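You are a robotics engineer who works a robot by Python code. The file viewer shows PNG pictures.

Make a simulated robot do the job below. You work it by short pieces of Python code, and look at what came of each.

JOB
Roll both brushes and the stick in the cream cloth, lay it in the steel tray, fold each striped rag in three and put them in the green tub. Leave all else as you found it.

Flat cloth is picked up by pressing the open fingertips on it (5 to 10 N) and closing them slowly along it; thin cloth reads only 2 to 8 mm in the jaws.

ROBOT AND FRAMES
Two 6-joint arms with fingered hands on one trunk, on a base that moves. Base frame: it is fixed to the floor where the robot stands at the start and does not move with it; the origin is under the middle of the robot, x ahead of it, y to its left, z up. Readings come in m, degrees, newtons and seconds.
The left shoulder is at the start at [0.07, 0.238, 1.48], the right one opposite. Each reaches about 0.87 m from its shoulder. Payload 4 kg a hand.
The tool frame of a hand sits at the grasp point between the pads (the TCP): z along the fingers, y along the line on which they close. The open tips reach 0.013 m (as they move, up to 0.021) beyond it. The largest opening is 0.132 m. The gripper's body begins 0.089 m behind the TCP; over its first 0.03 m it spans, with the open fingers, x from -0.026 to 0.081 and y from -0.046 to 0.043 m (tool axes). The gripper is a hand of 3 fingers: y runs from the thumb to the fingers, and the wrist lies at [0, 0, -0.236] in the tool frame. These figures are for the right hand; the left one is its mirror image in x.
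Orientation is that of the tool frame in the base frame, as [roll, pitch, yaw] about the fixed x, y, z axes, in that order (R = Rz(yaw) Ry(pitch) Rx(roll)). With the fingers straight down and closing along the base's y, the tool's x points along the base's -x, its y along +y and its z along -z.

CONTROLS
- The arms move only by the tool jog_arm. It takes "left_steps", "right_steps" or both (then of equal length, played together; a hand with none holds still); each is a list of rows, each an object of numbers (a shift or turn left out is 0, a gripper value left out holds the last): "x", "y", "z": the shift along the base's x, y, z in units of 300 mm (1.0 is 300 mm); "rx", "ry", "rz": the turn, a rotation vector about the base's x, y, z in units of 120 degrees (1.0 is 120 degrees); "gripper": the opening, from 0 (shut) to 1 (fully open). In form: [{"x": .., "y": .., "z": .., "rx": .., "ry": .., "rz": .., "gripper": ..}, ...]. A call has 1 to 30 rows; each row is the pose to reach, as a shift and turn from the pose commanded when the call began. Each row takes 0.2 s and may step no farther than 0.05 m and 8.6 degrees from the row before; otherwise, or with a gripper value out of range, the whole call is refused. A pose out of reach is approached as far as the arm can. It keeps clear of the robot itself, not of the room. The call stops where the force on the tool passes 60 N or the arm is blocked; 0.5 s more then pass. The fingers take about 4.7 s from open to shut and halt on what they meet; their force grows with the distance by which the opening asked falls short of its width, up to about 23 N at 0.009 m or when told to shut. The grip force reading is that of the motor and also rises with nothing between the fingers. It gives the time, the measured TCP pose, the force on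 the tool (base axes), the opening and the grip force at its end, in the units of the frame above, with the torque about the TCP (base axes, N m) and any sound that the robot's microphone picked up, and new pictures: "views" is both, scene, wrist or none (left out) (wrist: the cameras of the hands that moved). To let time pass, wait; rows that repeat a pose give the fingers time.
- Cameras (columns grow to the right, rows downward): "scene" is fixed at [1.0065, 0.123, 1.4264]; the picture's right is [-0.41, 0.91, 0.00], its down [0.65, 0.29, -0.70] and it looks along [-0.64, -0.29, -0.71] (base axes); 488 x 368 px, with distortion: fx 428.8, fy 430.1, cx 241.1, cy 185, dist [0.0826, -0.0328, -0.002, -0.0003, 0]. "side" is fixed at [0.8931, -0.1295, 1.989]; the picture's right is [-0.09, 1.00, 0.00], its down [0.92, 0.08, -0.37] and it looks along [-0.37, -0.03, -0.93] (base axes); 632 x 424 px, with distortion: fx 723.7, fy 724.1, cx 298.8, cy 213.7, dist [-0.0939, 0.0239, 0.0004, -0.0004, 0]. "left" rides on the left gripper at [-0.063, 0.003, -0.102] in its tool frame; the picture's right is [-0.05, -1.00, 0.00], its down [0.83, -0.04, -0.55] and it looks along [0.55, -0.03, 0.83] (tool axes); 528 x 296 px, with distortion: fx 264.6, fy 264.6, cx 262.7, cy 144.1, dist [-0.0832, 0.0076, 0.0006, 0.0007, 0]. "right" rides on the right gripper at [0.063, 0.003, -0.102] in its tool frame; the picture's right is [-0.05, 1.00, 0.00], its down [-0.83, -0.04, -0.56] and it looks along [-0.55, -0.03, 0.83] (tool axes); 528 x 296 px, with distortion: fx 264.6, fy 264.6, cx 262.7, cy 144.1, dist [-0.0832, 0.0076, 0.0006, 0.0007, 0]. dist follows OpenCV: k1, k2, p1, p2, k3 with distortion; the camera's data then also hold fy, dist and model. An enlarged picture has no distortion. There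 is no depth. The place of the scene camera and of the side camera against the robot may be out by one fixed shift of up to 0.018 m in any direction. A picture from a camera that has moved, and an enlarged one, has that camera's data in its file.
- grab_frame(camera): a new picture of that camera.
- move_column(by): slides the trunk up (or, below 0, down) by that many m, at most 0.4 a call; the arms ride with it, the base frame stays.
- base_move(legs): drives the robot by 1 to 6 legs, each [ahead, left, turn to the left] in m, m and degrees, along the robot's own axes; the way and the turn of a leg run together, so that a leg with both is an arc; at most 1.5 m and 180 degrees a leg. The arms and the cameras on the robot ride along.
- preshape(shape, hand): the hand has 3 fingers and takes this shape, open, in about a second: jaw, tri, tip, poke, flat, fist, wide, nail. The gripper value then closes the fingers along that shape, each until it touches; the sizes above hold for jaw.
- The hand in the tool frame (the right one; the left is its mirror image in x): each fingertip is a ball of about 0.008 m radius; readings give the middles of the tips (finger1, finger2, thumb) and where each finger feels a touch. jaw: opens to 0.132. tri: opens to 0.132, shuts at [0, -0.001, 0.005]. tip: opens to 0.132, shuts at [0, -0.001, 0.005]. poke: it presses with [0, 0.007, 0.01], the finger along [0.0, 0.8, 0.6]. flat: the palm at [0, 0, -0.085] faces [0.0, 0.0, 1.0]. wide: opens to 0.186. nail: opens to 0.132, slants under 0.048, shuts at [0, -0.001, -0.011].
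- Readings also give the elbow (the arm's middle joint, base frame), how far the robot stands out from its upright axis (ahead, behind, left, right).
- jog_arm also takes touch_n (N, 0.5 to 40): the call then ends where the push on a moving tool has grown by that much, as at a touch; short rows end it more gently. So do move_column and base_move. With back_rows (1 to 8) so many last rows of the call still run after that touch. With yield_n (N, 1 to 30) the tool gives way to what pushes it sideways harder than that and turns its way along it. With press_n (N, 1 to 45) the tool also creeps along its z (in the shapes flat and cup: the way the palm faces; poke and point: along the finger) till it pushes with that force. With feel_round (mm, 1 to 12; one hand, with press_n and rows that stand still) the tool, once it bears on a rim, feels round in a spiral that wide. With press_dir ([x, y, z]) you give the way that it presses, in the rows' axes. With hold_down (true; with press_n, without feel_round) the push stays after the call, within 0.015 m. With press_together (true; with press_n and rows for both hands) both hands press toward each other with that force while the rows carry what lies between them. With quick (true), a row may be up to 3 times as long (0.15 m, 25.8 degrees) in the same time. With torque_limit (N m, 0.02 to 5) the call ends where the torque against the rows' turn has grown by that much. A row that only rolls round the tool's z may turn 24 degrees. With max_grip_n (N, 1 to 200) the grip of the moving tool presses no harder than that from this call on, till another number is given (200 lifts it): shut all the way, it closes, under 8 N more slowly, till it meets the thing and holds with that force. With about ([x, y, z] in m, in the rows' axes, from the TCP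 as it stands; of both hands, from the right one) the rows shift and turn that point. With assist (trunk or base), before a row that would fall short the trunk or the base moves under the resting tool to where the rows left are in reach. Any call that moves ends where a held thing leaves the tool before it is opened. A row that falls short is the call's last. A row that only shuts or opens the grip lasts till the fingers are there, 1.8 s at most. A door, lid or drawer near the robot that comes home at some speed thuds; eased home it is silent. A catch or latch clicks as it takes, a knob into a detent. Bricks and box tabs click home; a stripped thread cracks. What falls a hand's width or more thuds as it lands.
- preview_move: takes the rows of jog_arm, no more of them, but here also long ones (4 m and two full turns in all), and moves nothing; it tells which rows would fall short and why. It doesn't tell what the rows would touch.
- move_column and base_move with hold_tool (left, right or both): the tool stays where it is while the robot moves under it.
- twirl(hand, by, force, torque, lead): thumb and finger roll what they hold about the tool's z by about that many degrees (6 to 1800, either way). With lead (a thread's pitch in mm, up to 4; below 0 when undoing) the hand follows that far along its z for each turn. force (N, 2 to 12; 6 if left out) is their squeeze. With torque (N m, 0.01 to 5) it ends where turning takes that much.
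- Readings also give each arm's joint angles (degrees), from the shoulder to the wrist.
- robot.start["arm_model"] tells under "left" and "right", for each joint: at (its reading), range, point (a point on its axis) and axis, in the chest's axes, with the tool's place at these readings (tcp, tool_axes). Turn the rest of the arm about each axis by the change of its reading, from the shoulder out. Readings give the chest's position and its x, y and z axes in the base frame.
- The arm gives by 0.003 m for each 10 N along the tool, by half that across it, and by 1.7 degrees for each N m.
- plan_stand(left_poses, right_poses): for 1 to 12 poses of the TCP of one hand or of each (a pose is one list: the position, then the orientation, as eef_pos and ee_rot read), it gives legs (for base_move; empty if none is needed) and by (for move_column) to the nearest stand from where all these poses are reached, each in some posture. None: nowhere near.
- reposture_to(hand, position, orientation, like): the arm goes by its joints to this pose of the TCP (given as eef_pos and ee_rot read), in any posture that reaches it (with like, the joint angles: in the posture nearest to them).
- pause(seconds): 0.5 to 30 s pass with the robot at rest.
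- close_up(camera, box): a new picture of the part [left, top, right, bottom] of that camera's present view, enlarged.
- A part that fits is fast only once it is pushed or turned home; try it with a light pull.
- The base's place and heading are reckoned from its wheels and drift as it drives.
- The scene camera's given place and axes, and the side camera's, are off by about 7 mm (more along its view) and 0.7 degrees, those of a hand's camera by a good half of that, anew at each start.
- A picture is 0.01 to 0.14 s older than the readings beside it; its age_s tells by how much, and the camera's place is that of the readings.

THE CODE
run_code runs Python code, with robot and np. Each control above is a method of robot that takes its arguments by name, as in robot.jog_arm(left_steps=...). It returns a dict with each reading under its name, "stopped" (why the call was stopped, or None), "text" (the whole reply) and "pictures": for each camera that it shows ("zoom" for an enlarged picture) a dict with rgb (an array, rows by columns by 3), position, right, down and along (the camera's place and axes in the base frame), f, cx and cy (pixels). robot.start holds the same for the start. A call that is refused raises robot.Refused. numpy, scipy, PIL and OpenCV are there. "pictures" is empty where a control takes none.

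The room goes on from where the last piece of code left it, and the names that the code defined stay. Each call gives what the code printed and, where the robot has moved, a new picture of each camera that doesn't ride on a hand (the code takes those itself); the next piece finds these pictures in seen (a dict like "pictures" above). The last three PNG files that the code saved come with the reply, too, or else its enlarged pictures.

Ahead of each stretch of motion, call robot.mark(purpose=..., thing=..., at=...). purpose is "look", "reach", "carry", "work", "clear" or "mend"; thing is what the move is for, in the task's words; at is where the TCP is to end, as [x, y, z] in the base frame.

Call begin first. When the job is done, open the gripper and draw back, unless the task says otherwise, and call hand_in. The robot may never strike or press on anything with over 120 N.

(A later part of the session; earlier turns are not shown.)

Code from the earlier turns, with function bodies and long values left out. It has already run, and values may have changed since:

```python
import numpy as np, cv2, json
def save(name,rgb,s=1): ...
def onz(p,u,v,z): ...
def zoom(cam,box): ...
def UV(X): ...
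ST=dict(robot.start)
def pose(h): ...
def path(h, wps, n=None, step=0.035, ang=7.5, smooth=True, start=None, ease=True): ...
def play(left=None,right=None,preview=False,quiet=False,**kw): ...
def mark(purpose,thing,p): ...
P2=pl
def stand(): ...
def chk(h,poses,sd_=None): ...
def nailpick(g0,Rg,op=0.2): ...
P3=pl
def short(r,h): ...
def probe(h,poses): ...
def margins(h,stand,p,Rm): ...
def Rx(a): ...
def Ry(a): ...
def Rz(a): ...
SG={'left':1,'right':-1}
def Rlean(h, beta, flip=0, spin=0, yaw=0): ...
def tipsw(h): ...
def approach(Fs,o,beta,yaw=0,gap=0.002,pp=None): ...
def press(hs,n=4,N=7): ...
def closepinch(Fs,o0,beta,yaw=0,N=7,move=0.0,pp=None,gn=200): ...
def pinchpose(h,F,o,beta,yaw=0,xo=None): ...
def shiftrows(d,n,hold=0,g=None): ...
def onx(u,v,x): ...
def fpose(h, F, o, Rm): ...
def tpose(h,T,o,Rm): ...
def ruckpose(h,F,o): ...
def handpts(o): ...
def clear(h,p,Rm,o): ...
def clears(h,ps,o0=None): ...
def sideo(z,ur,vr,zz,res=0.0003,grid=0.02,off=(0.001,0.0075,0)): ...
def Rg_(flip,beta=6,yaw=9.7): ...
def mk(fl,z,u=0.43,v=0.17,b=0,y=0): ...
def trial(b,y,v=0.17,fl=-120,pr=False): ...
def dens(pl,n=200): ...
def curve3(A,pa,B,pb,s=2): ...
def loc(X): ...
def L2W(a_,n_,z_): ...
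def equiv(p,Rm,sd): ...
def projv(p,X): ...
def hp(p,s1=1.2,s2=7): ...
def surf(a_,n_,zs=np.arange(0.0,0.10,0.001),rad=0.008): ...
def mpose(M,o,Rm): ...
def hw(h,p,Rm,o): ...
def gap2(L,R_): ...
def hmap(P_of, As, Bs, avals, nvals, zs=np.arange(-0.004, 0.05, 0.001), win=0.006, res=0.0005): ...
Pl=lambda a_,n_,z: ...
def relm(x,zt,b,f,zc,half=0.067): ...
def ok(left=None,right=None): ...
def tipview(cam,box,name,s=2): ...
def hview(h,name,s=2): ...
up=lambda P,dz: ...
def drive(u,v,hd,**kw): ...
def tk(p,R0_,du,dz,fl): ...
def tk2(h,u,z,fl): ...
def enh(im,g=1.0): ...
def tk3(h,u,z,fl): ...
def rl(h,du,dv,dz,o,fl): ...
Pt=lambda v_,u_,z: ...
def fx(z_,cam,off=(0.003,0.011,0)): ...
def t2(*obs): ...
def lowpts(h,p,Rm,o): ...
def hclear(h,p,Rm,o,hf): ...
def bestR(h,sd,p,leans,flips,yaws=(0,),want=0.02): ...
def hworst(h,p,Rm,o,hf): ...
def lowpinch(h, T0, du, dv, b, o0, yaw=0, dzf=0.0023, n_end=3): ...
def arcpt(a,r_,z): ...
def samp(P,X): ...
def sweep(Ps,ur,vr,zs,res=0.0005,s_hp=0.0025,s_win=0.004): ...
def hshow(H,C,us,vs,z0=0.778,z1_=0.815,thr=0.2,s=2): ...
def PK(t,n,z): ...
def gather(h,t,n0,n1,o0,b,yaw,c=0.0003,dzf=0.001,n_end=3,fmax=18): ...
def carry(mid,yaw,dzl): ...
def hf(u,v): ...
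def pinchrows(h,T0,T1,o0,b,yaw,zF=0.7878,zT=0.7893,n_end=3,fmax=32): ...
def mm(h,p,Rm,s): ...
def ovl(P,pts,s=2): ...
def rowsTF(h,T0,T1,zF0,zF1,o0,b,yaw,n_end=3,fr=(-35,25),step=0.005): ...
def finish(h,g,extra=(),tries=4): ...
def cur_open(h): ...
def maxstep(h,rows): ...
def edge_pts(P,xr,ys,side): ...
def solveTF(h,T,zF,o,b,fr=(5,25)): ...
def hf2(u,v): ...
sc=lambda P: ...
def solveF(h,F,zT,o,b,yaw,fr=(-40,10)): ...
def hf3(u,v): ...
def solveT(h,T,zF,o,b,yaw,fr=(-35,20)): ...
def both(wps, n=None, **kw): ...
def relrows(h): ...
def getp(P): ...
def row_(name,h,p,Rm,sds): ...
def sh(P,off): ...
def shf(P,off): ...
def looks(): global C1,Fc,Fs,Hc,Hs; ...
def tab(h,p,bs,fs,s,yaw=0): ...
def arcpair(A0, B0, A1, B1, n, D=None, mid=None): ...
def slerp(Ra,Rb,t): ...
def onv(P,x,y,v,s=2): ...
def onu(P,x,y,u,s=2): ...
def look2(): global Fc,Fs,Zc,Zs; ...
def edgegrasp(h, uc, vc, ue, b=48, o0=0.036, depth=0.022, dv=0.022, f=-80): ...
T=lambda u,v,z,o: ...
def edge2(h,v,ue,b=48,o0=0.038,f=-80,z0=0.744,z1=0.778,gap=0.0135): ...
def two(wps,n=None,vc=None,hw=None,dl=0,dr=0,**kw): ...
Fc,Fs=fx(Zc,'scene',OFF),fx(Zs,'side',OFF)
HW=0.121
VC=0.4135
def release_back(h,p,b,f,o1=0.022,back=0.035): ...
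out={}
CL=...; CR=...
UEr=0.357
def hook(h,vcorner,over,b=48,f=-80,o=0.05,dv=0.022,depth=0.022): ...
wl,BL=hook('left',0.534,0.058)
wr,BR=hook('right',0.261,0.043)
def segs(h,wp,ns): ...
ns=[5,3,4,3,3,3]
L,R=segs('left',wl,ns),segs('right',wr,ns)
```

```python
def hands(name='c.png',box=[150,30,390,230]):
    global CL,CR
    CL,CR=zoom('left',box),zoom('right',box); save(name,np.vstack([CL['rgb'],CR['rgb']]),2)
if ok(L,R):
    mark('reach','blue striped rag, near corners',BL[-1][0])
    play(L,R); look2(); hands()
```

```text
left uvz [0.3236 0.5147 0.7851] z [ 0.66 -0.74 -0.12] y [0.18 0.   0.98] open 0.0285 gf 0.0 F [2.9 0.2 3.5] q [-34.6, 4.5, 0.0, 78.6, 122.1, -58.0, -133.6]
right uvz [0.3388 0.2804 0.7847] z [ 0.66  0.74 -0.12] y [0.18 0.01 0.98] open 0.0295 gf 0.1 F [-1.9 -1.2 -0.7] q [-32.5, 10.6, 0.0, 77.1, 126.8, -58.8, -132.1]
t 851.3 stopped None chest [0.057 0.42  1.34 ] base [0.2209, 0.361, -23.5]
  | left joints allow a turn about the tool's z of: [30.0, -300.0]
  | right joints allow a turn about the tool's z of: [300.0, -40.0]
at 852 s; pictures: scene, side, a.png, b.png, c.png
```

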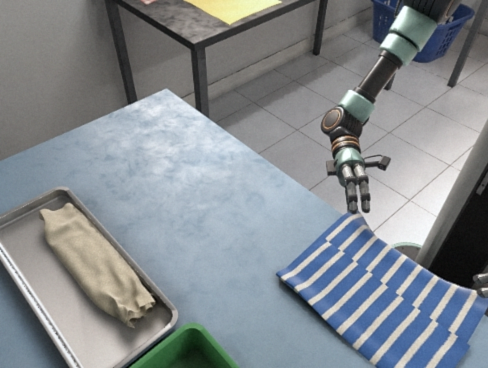

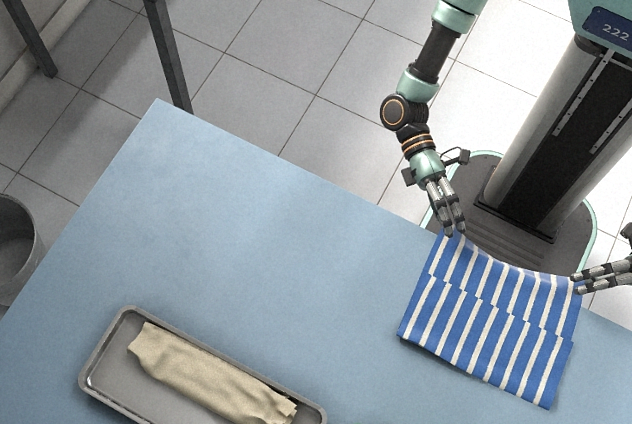

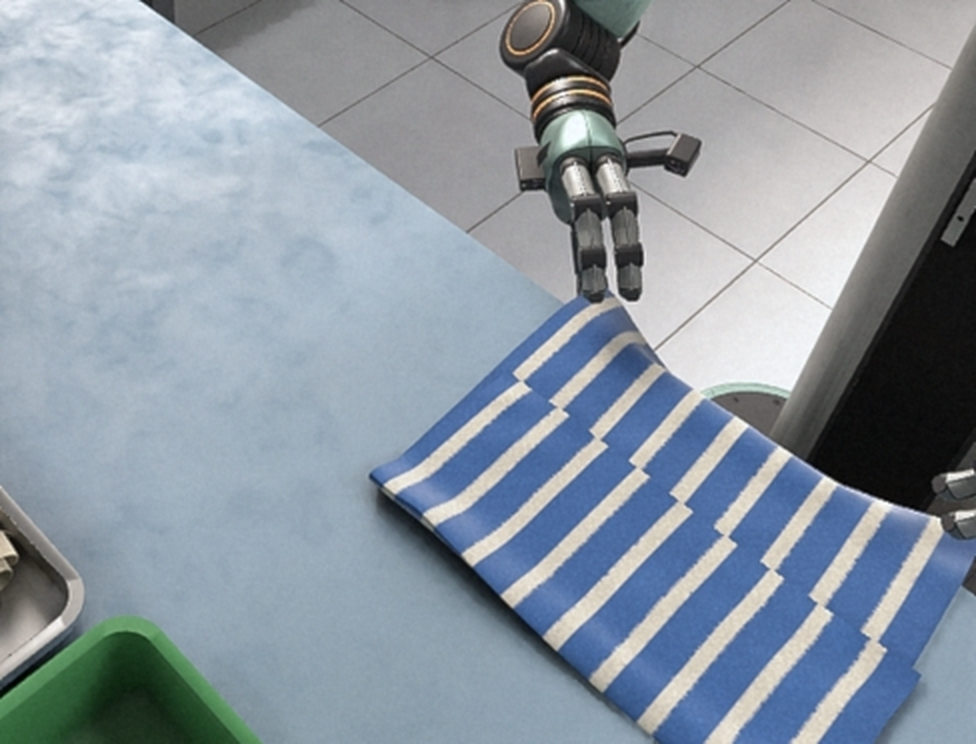

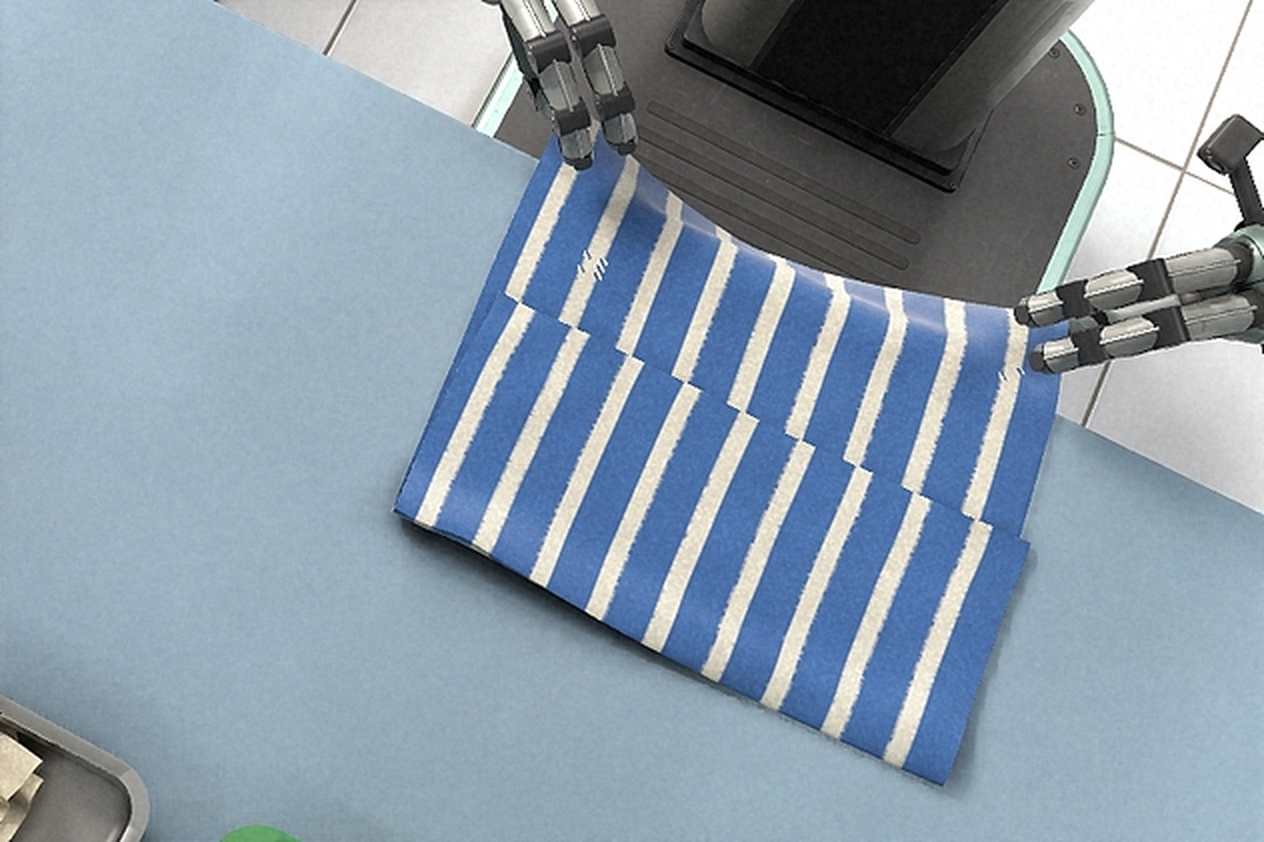

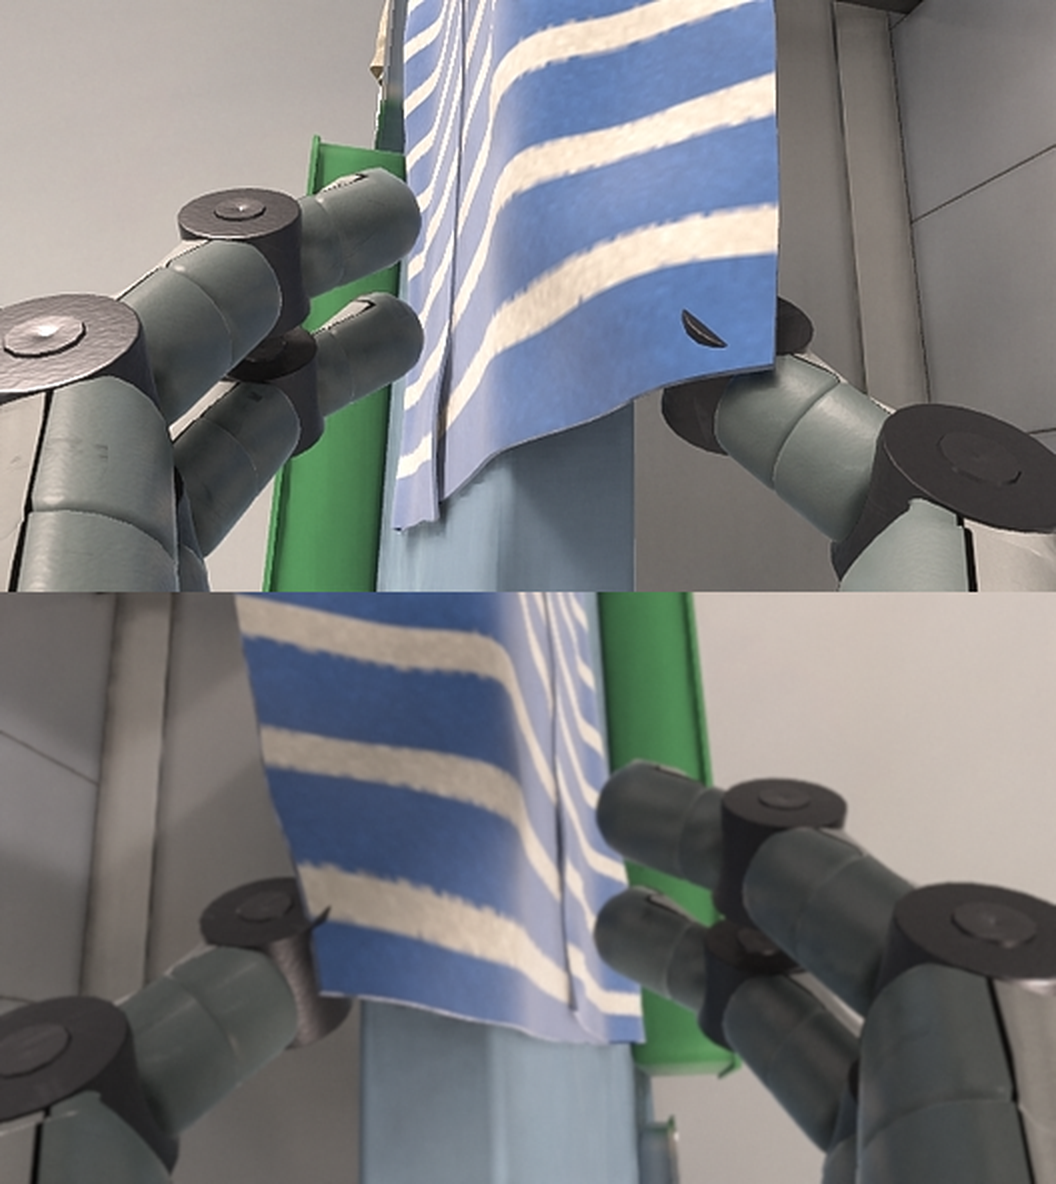

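```python
for v in (0.528,0.534,0.54): print('L',onv(CL,775,372,v),onv(CL,665,388,v))
for v in (0.256,0.261,0.266): print('R',onv(CR,320,994-592,v),onv(CR,450,1012-592,v))
print(tipsw('left')[2],tipsw('right')[2])
```

```text
L [0.296 0.528 0.755] [0.311 0.528 0.764]
L [0.271 0.534 0.77 ] [0.282 0.534 0.776]
L [0.247 0.54  0.786] [0.254 0.54  0.789]
R [0.277 0.256 0.784] [0.29  0.256 0.79 ]
R [0.303 0.261 0.771] [0.322 0.261 0.78 ]
R [0.329 0.266 0.758] [0.355 0.266 0.771]
[0.32224023 0.51126775 0.76239392] [0.33681801 0.28192092 0.76360338]
at 852 s; pictures: none, as the robot has not moved
```

```python
Rel={h:Rlean(h,48,-80) for h in SG}
def closing(h,T0,T1,o0,n_end=3):
    N=int(np.ceil(o0/0.0056)); rows=[]
    for i in range(N+n_end):
        a=min(1,(i+1)/N); o=max(0,o0-0.0056*(i+1)); rows.append((tpose(h,np.array(T0)*(1-a)+np.array(T1)*a,o,Rel[h]),Rel[h],o/.132))
    return rows
L=closing('left',[0.322,0.511,0.762],[0.313,0.511,0.778],0.029); R=closing('right',[0.337,0.282,0.763],[0.333,0.283,0.778],0.029)
if ok(L,R):
    play(L,R); print(ST['left_fingertips'],ST['right_fingertips']); look2(); hands()
```

```text
left uvz [0.3117 0.5137 0.7872] z [ 0.66 -0.74 -0.12] y [0.18 0.   0.98] open 0.0 gf 15.2 F [ 3.1 -0.1  3.5] q [-36.3, 4.5, 0.0, 79.5, 122.6, -58.3, -134.6]
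right uvz [0.3327 0.2804 0.7869] z [ 0.66  0.74 -0.11] y [ 0.17 -0.    0.99] open 0.0 gf 15.6 F [-2.2 -1.9  1.3] q [-33.3, 10.7, 0.0, 77.2, 127.6, -59.5, -133.0]
t 854.6 stopped None chest [0.057 0.42  1.34 ] base [0.2209, 0.361, -23.5]
  | left joints allow a turn about the tool's z of: [30.0, -300.0]
  | right joints allow a turn about the tool's z of: [300.0, -40.0]
[[-0.012, 0.0042, 0.0059], [0.012, 0.0063, 0.0066], [0.0001, -0.0076, 0.0056]] [[0.0117, 0.0047, 0.0057], [-0.0121, 0.0082, 0.0073], [-0.0001, -0.0094, 0.0068]]
at 855 s; pictures: scene, side, a.png, b.png, c.png
```

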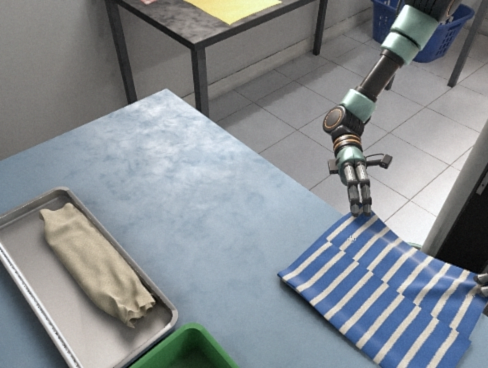

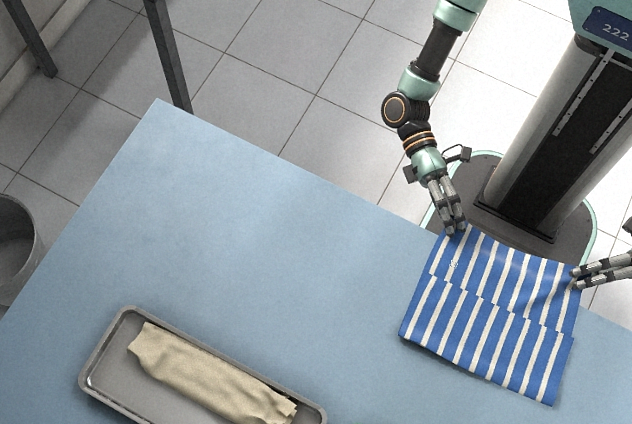

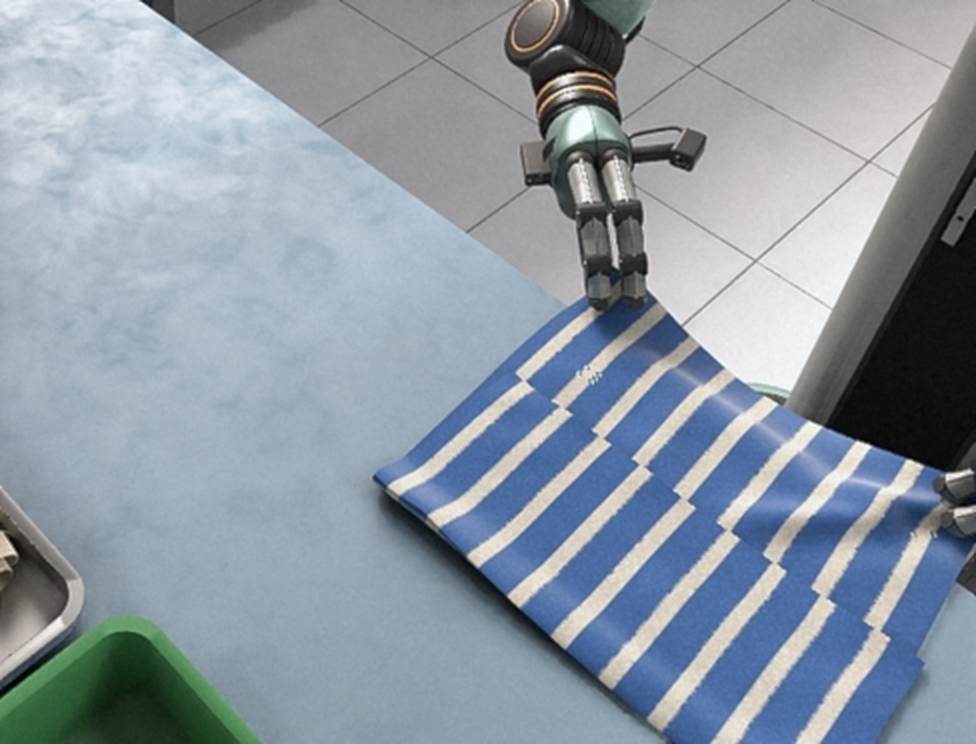

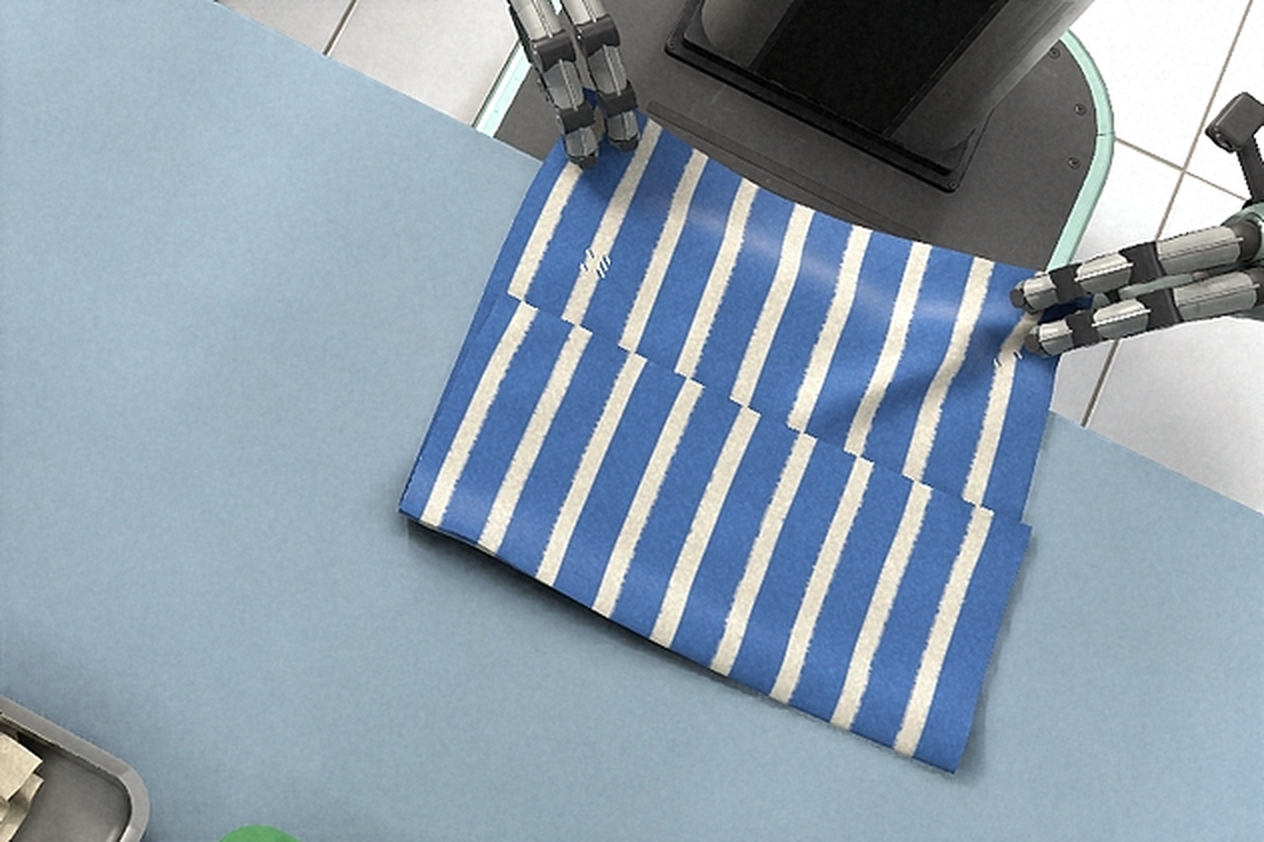

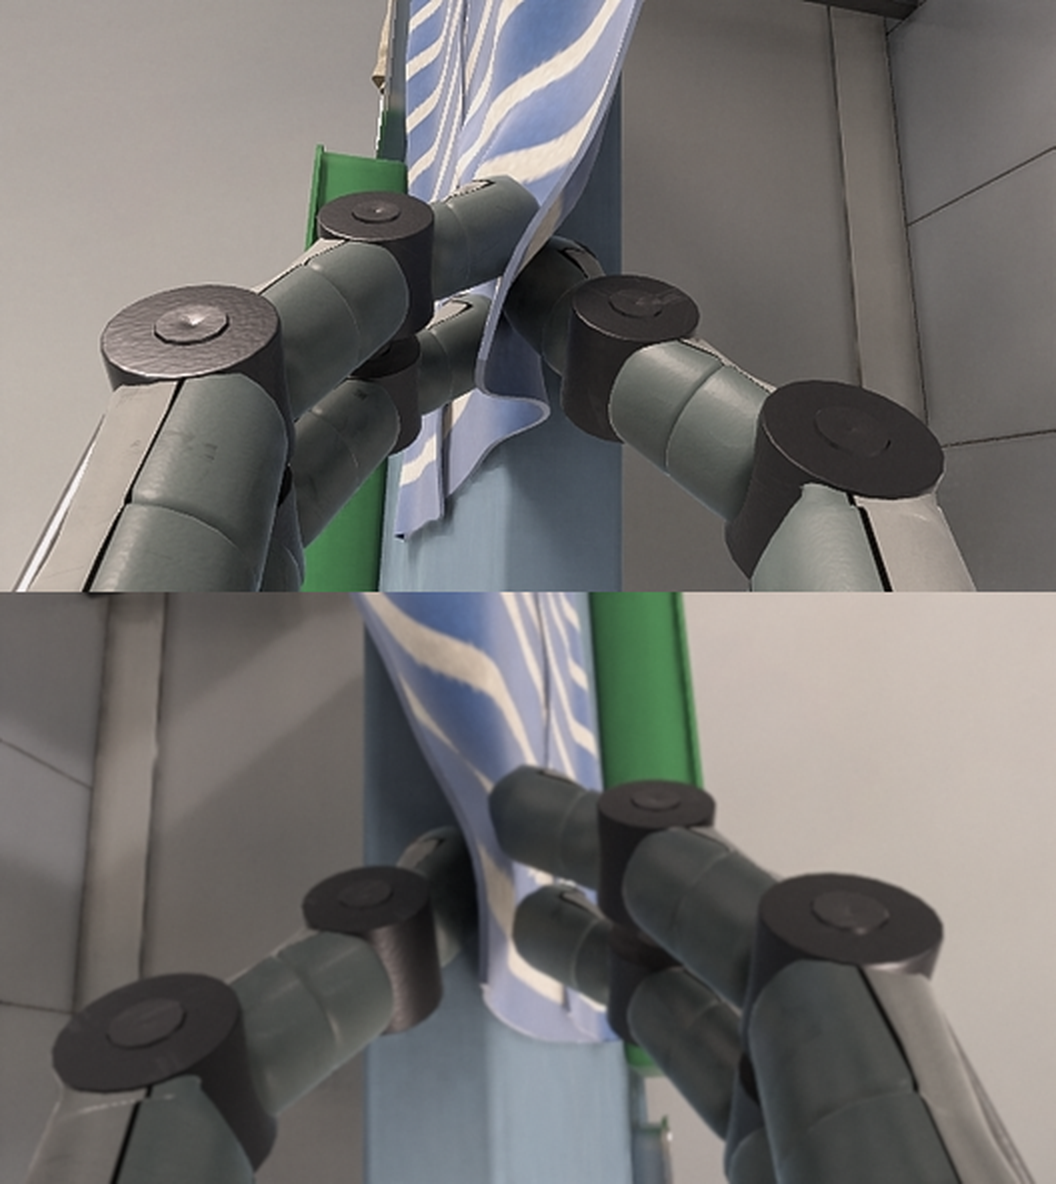

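```python
print('fold',[UV(onz(Fs,x/2,y/2,0.788)).round(4) for x,y in [(399,511),(660,643),(954,773)]])
print('flap',[UV(onz(Fs,x/2,y/2,0.785)).round(4) for x,y in [(500,290),(752,408),(1032,526)]])
s=stand()
tab('left',[0.418,0.53,0.818],(45,52,60,68),(25,35,45,55),s)
tab('right',[0.418,0.295,0.818],(45,52,60,68),(25,35,45,55),s)
tab('left',[0.36,0.53,0.875],(45,52,60,68),(-10,0,10),s)
tab('left',[0.30,0.53,0.88],(45,52,60,68),(-40,-30,-20),s)
tab('left',[0.23,0.53,0.80],(45,52,60),(-80,-70),s)
for b in (52,60):
  for f in (35,45,55): print(b,f,[round(hclear('left',np.array([0.418,0.53,z]),Rlean('left',b,f),0.002,hf2)*1000) for z in (0.81,0.815,0.82,0.825)])
```

```text
fold [array([0.5546, 0.278 , 0.788 ]), array([0.5528, 0.4116, 0.788 ]), array([0.543, 0.553, 0.788])]
flap [array([0.4309, 0.2744, 0.785 ]), array([0.4271, 0.4064, 0.785 ]), array([0.4171, 0.5454, 0.785 ])]
left [0.418 0.53  0.818]
    45   40w   22w    8w   -1w
    52   54w   36w   20w   10w
    60   67w   50w   35w   23w
    68   70f   56f   41f   26f
right [0.418 0.295 0.818]
    45   40w   20w    5w   -4w
    52   54w   34w   18w    6w
    60   65w   47w   32w   20w
    68   67f   53f   38f   23f
left [0.36  0.53  0.875]
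    45   40r   48r   60r
    52   50r   57r   69r
    60   64r   71r   82r
    68   85r   91r   99r
left [0.3  0.53 0.88]
    45   29r   25r   24r
    52   36r   32r   31r
    60   47r   43r   42r
    68   63r   60r   59r
left [0.23 0.53 0.8 ]
    45   73s   58s
    52   84s   72s
    60   99s   89s
52 35 [4, 9, 14, 19]
52 45 [1, 6, 11, 16]
52 55 [-3, 2, 7, 12]
60 35 [2, 7, 12, 17]
60 45 [-1, 4, 9, 14]
60 55 [-6, -1, 4, 9]
at 855 s; pictures: none, as the robot has not moved
```

```python
def twov(wps,n,**kw):
    # wps: (uL,uR,vL,vR,z,lean,flip,g)
    L=[(np.array([ul,vl,z]),Rlean('left',b,f),g) for ul,ur,vl,vr,z,b,f,g in wps]
    R=[(np.array([ur,vr,z]),Rlean('right',b,f),g) for ul,ur,vl,vr,z,b,f,g in wps]
    return path('left',L,n,**kw),path('right',R,n,**kw)
L,R=twov([(0.30,0.318,0.514,0.280,0.797,48,-80,0),(0.2275,0.2345,0.520,0.286,0.80,50,-78,0)],10)
print(chk('left',L),chk('right',R))
if ok(L,R):
    mark('work','blue striped rag, second fold',[0.418,0.53,0.822])
    play(L,R); look2()
```

```text
(0.076, 'sh', 9) (0.08, 'sh', 9)
left uvz [0.2272 0.5202 0.7997] z [ 0.63 -0.77 -0.13] y [ 0.2  -0.    0.98] open 0.0 gf 16.3 F [3.3 0.  3.6] q [-47.0, 6.6, 0.0, 83.9, 125.2, -61.8, -138.8]
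right uvz [0.2342 0.2858 0.8002] z [ 0.63  0.76 -0.13] y [ 0.21 -0.01  0.98] open 0.0 gf 15.7 F [-1.8 -1.7 -0.4] q [-46.3, 11.4, 0.0, 82.9, 130.2, -62.4, -138.0]
t 857.2 stopped None chest [0.056 0.42  1.34 ] base [0.2209, 0.361, -23.5]
  | left joints allow a turn about the tool's z of: [30.0, -310.0]
  | right joints allow a turn about the tool's z of: [310.0, -30.0]
at 857 s; pictures: scene, side, a.png, b.png
```

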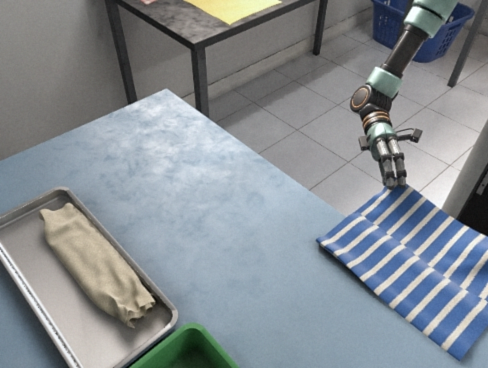

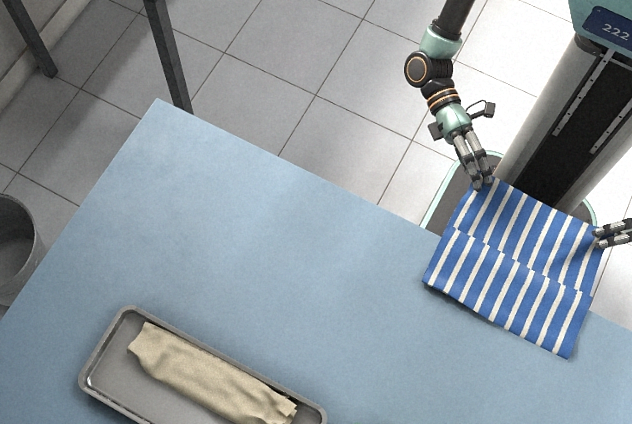

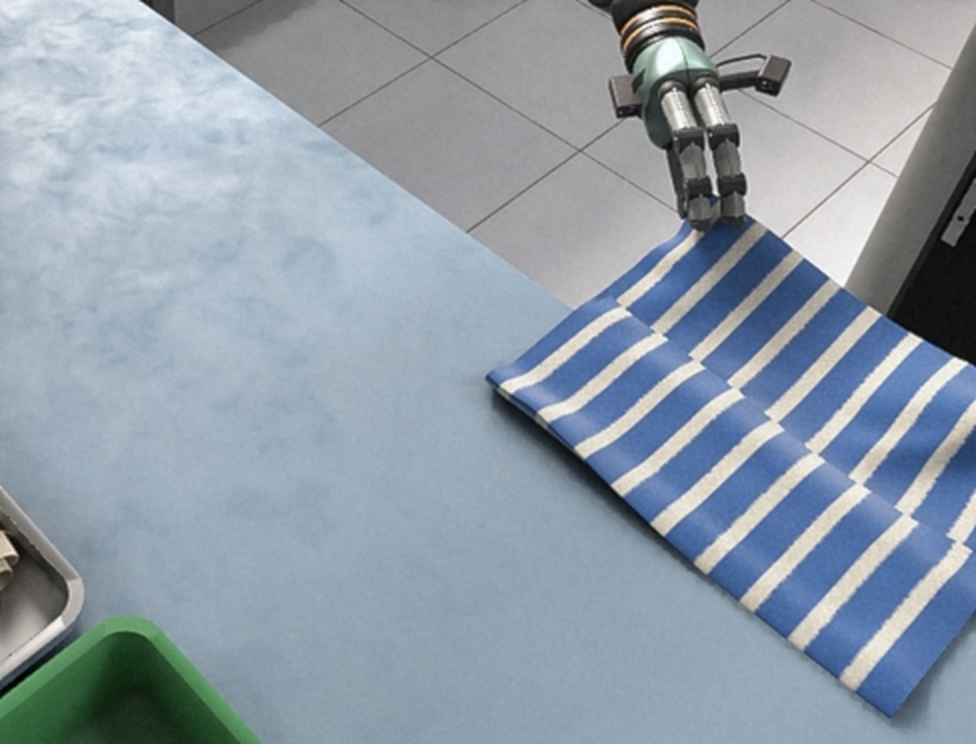

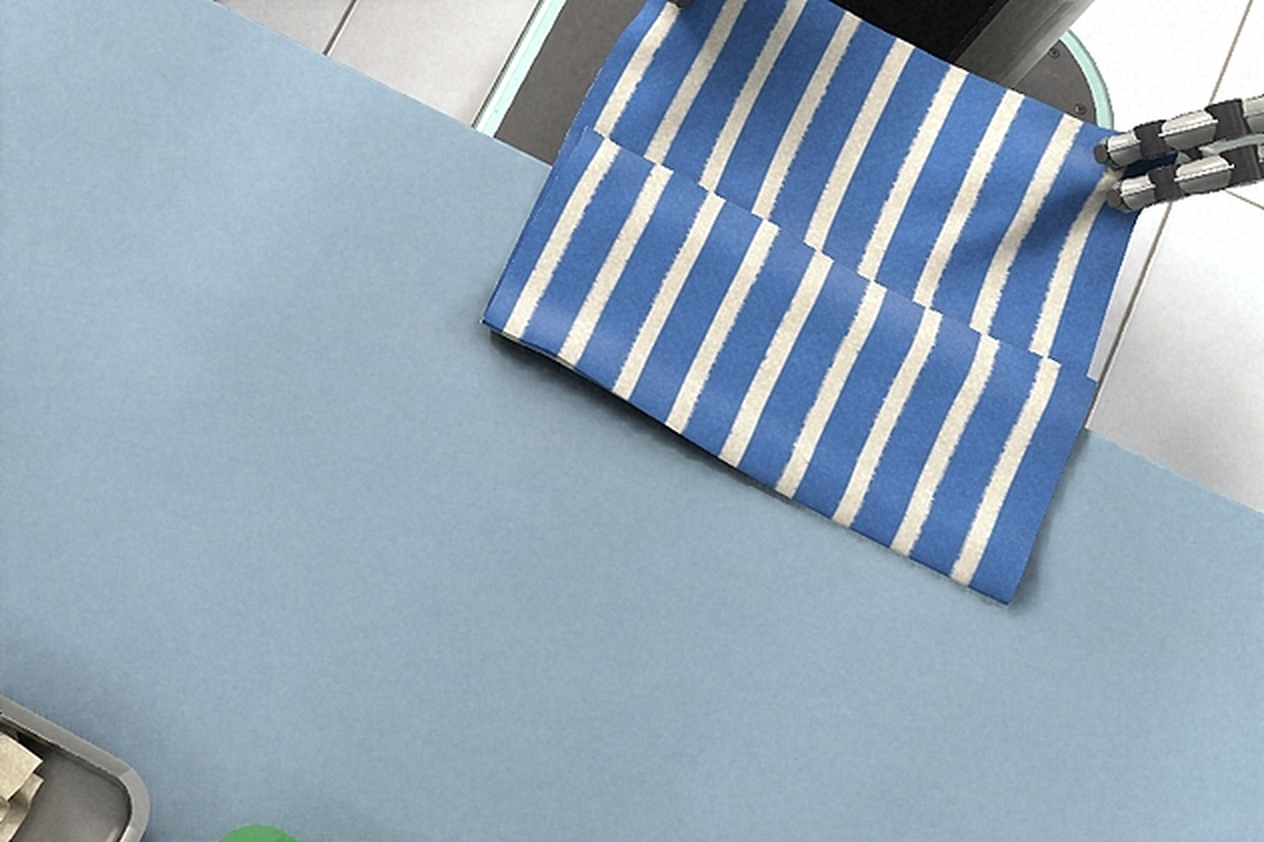

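```python
print('fold',[UV(onz(Fs,x/2,y/2,0.788)).round(4) for x,y in [(482,321),(735,466),(1008,604)]])
print('flap',[UV(onz(Fs,x/2,y/2,0.78)).round(4) for x,y in [(587,128),(825,255),(1095,379)]])
L,R=twov([(0.246,0.252,0.523,0.289,0.846,53,-58,0),(0.296,0.300,0.527,0.293,0.879,55,-28,0),(0.358,0.358,0.531,0.297,0.876,54,2,0),(0.398,0.395,0.532,0.298,0.848,54,26,0),(0.414,0.409,0.532,0.298,0.823,54,45,0)],28)
print(chk('left',L),chk('right',R),maxstep('left',L),min(clear('left',x[0],x[1],0.002) for x in L))
if ok(L,R):
    play(L,R); look2(); hands()
```

```text
fold [array([0.4506, 0.2732, 0.788 ]), array([0.4584, 0.4098, 0.788 ]), array([0.4585, 0.5476, 0.788 ])]
flap [array([0.33  , 0.2774, 0.78  ]), array([0.3356, 0.4088, 0.78  ]), array([0.3321, 0.5484, 0.78  ])]
(0.022, 'wrist', 27) (0.02, 'wrist', 27) (0.0111, 4.58) 0.013638037860499452
left uvz [0.4155 0.5321 0.823 ] z [-0.42 -0.81 -0.42] y [ 0.71 -0.   -0.71] open 0.0 gf 15.9 F [1.1 1.4 3.6] q [11.0, 7.7, 0.0, 63.6, 63.9, -110.0, 22.8]
right uvz [0.4099 0.2977 0.8225] z [-0.42  0.81 -0.41] y [ 0.7   0.   -0.71] open 0.0 gf 16.5 F [-0.9 -3.5  1.4] q [10.1, 9.0, 0.0, 64.1, 65.1, -110.4, 22.5]
t 863.7 stopped None chest [0.06 0.42 1.34] base [0.2209, 0.361, -23.5]
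  | left joints allow a turn about the tool's z of: [190.0, -150.0]
  | right joints allow a turn about the tool's z of: [150.0, -190.0]
at 864 s; pictures: scene, side, a.png, b.png, c.png
```

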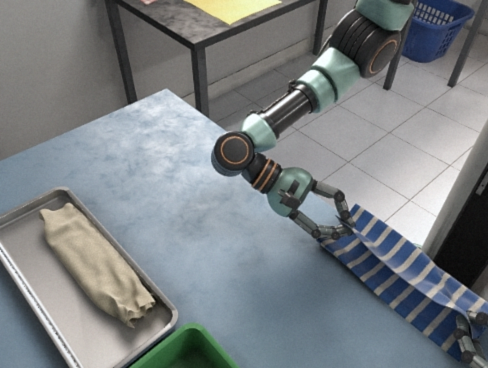

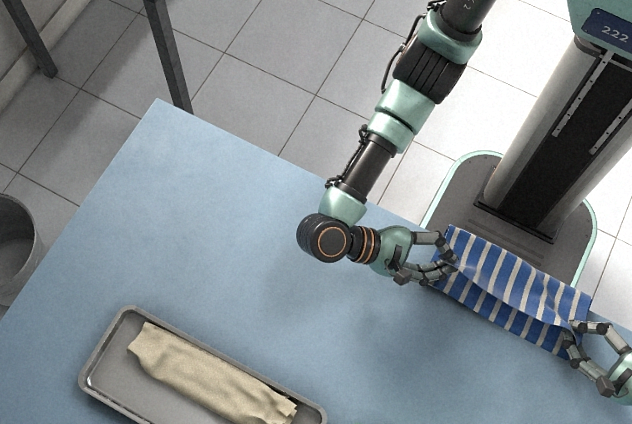

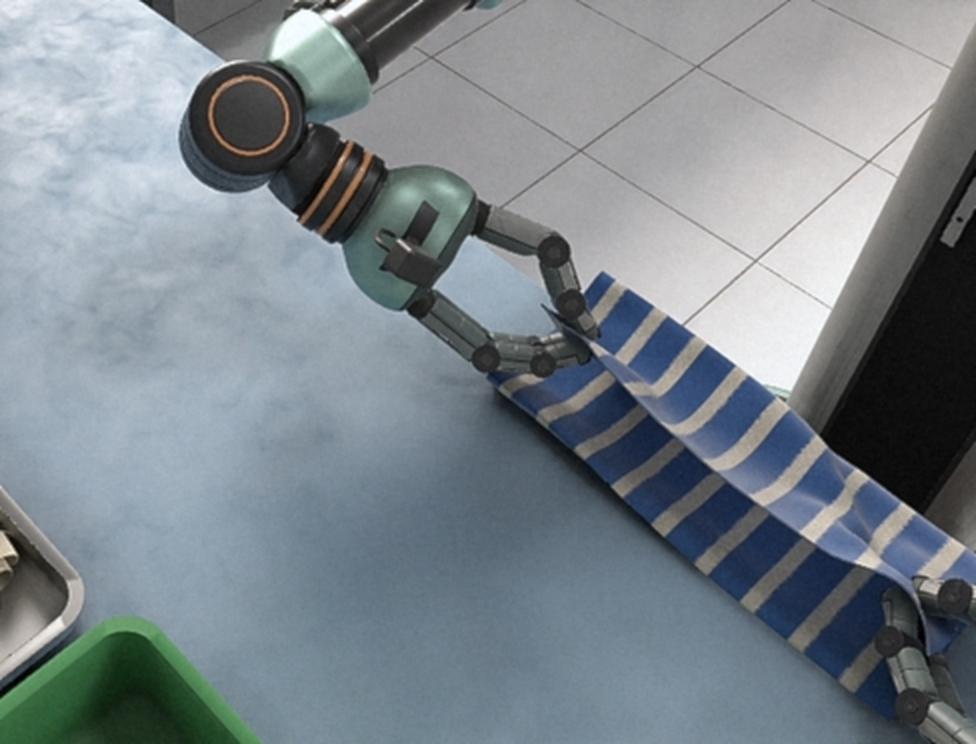

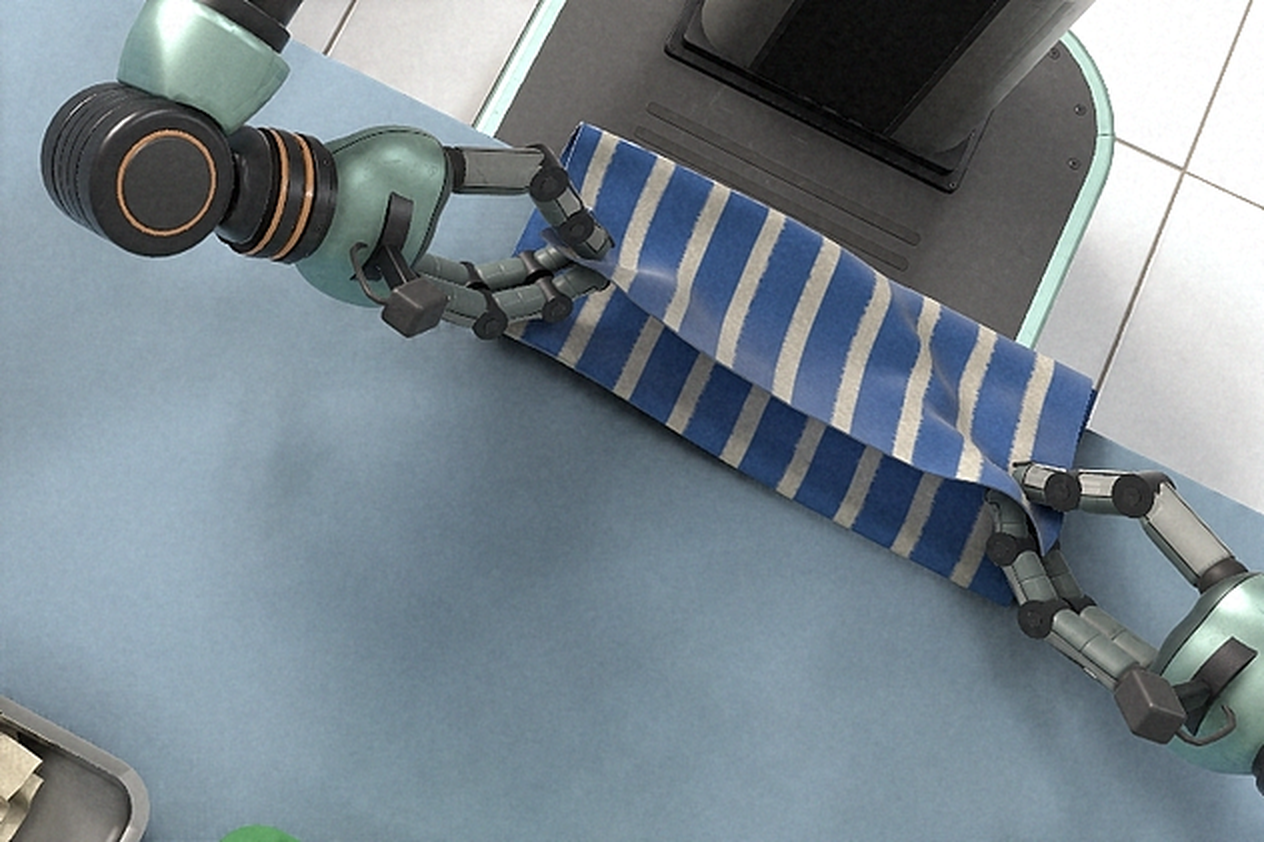

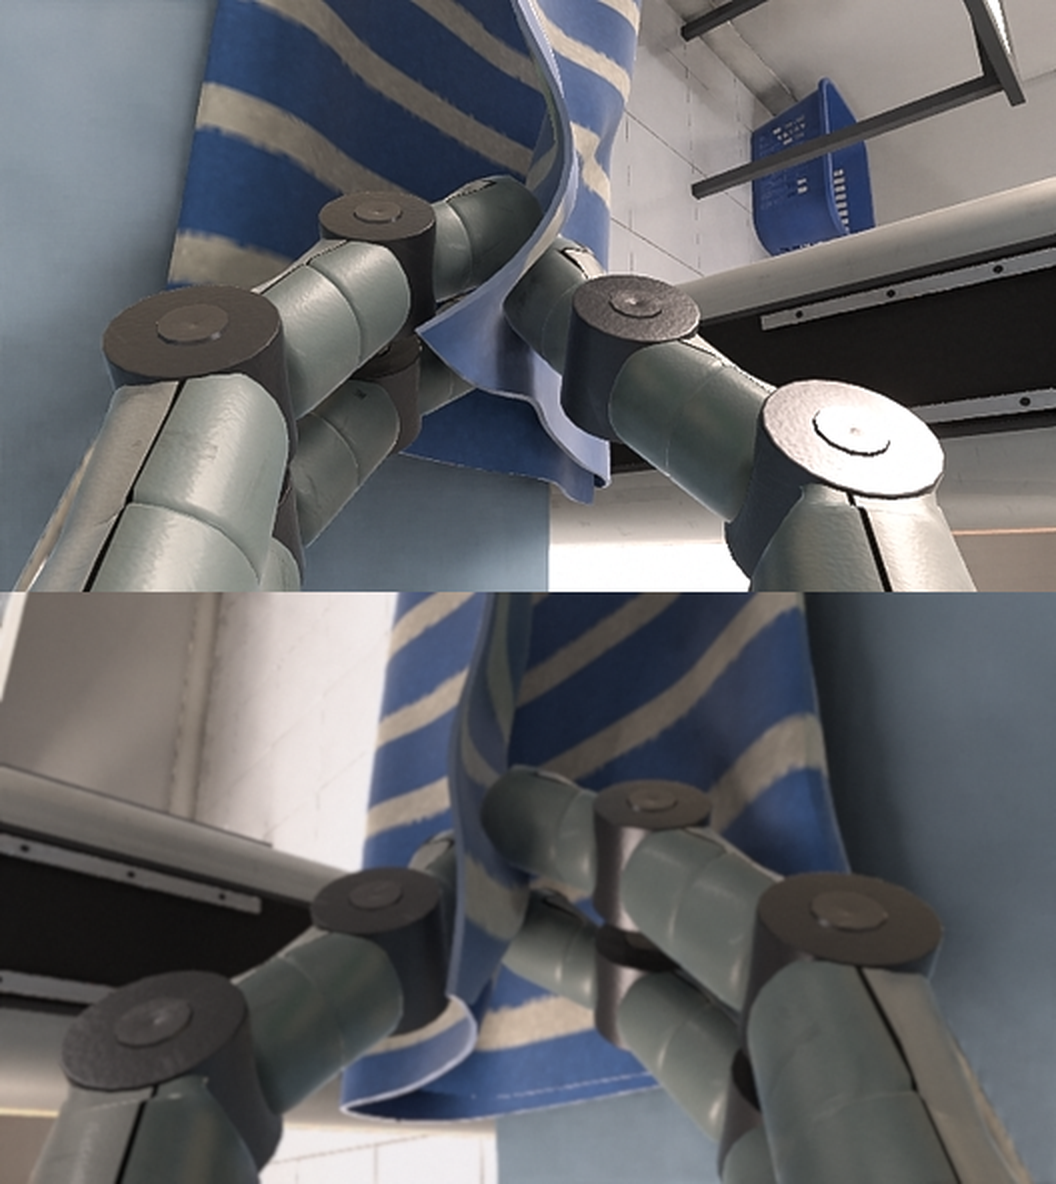

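```python
out={}
for h in ('left','right'):
    p,_=pose(h); Rm=Rlean(h,54,45); F0=p-fpose(h,np.zeros(3),0,Rm); rows=[]
    for i in range(4):
        o=0.0056*(i+1); rows.append((fpose(h,F0+[0.001*(i+1),0,0],o,Rm),Rm,o/.132))
    q=rows[-1][0]; g=0.04/.132
    rows+=path(h,[(q+[0.02,SG[h]*0.035,0.006],Rm,0.03/.132),(q+[0.025,SG[h]*0.06,0.035],Rlean(h,54,35),0.03/.132)],7,start=rows[-1][:2])
    out[h]=rows; print(h,chk(h,rows),maxstep(h,rows),[round(clear(h,x[0]+[0.004,0,0],x[1],x[2]*.132)*1000) for x in rows])
L,R=out['left'],out['right']
if ok(L,R):
    mark('clear','blue striped rag',L[-1][0])
    play(L,R); look2()
p3=getp(P3)
for nm,z,pts in [('rim outer',0.85,[(533,1380),(945,1400),(700,1412),(540,1200),(941,1200)]),('rim inner',0.85,[(549,1375),(935,1390),(700,1398)]),('floor',0.784,[(892,1385),(892,1220)])]:
    print(nm,[UV(onz(p3,x/2,(y-1184)/2,z)).round(3) for x,y in pts])
p2=getp(P2)
print('P2',[UV(onz(p2,x/2,(y-592)/2,z)).round(3) for x,y,z in [(905,600,0.85),(832,755,0.85),(1056,695,0.784),(910,640,0.784),(935,600,0.85)]])
```

```text
left (0.013, 'wrist', 6) (0.0138, 3.12) [15, 15, 16, 16, 16, 18, 21, 28, 38, 47, 53]
right (0.011, 'wrist', 6) (0.0138, 3.12) [14, 15, 15, 16, 15, 17, 20, 28, 38, 47, 52]
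left uvz [0.4357 0.5919 0.8664] z [-0.34 -0.81 -0.48] y [ 0.81  0.   -0.58] open 0.0313 gf 0.1 F [1.5 1.3 3.3] q [9.2, 16.8, 0.0, 74.1, 73.2, -110.5, 21.9]
right uvz [0.4309 0.2383 0.8651] z [-0.34  0.81 -0.48] y [ 0.82  0.   -0.57] open 0.0319 gf 0.1 F [-1.  -3.3  1.3] q [8.3, 18.2, 0.0, 74.6, 74.2, -110.3, 20.7]
t 866.3 stopped None chest [0.059 0.42  1.34 ] base [0.2209, 0.361, -23.5]
  | left joints allow a turn about the tool's z of: [190.0, -150.0]
  | right joints allow a turn about the tool's z of: [150.0, -190.0]
rim outer [array([0.744, 0.654, 0.85 ]), array([0.747, 0.272, 0.85 ]), array([0.723, 0.508, 0.85 ]), array([0.907, 0.654, 0.85 ]), array([0.943, 0.267, 0.85 ])]
rim inner [array([0.749, 0.641, 0.85 ]), array([0.755, 0.283, 0.85 ]), array([0.735, 0.508, 0.85 ])]
floor [array([0.774, 0.276, 0.784]), array([0.956, 0.27 , 0.784])]
P2 [array([0.92 , 0.645, 0.85 ]), array([0.734, 0.653, 0.85 ]), array([0.978, 0.395, 0.784]), array([0.939, 0.591, 0.784]), array([0.938, 0.615, 0.85 ])]
at 866 s; pictures: scene, side, a.png, b.png
```

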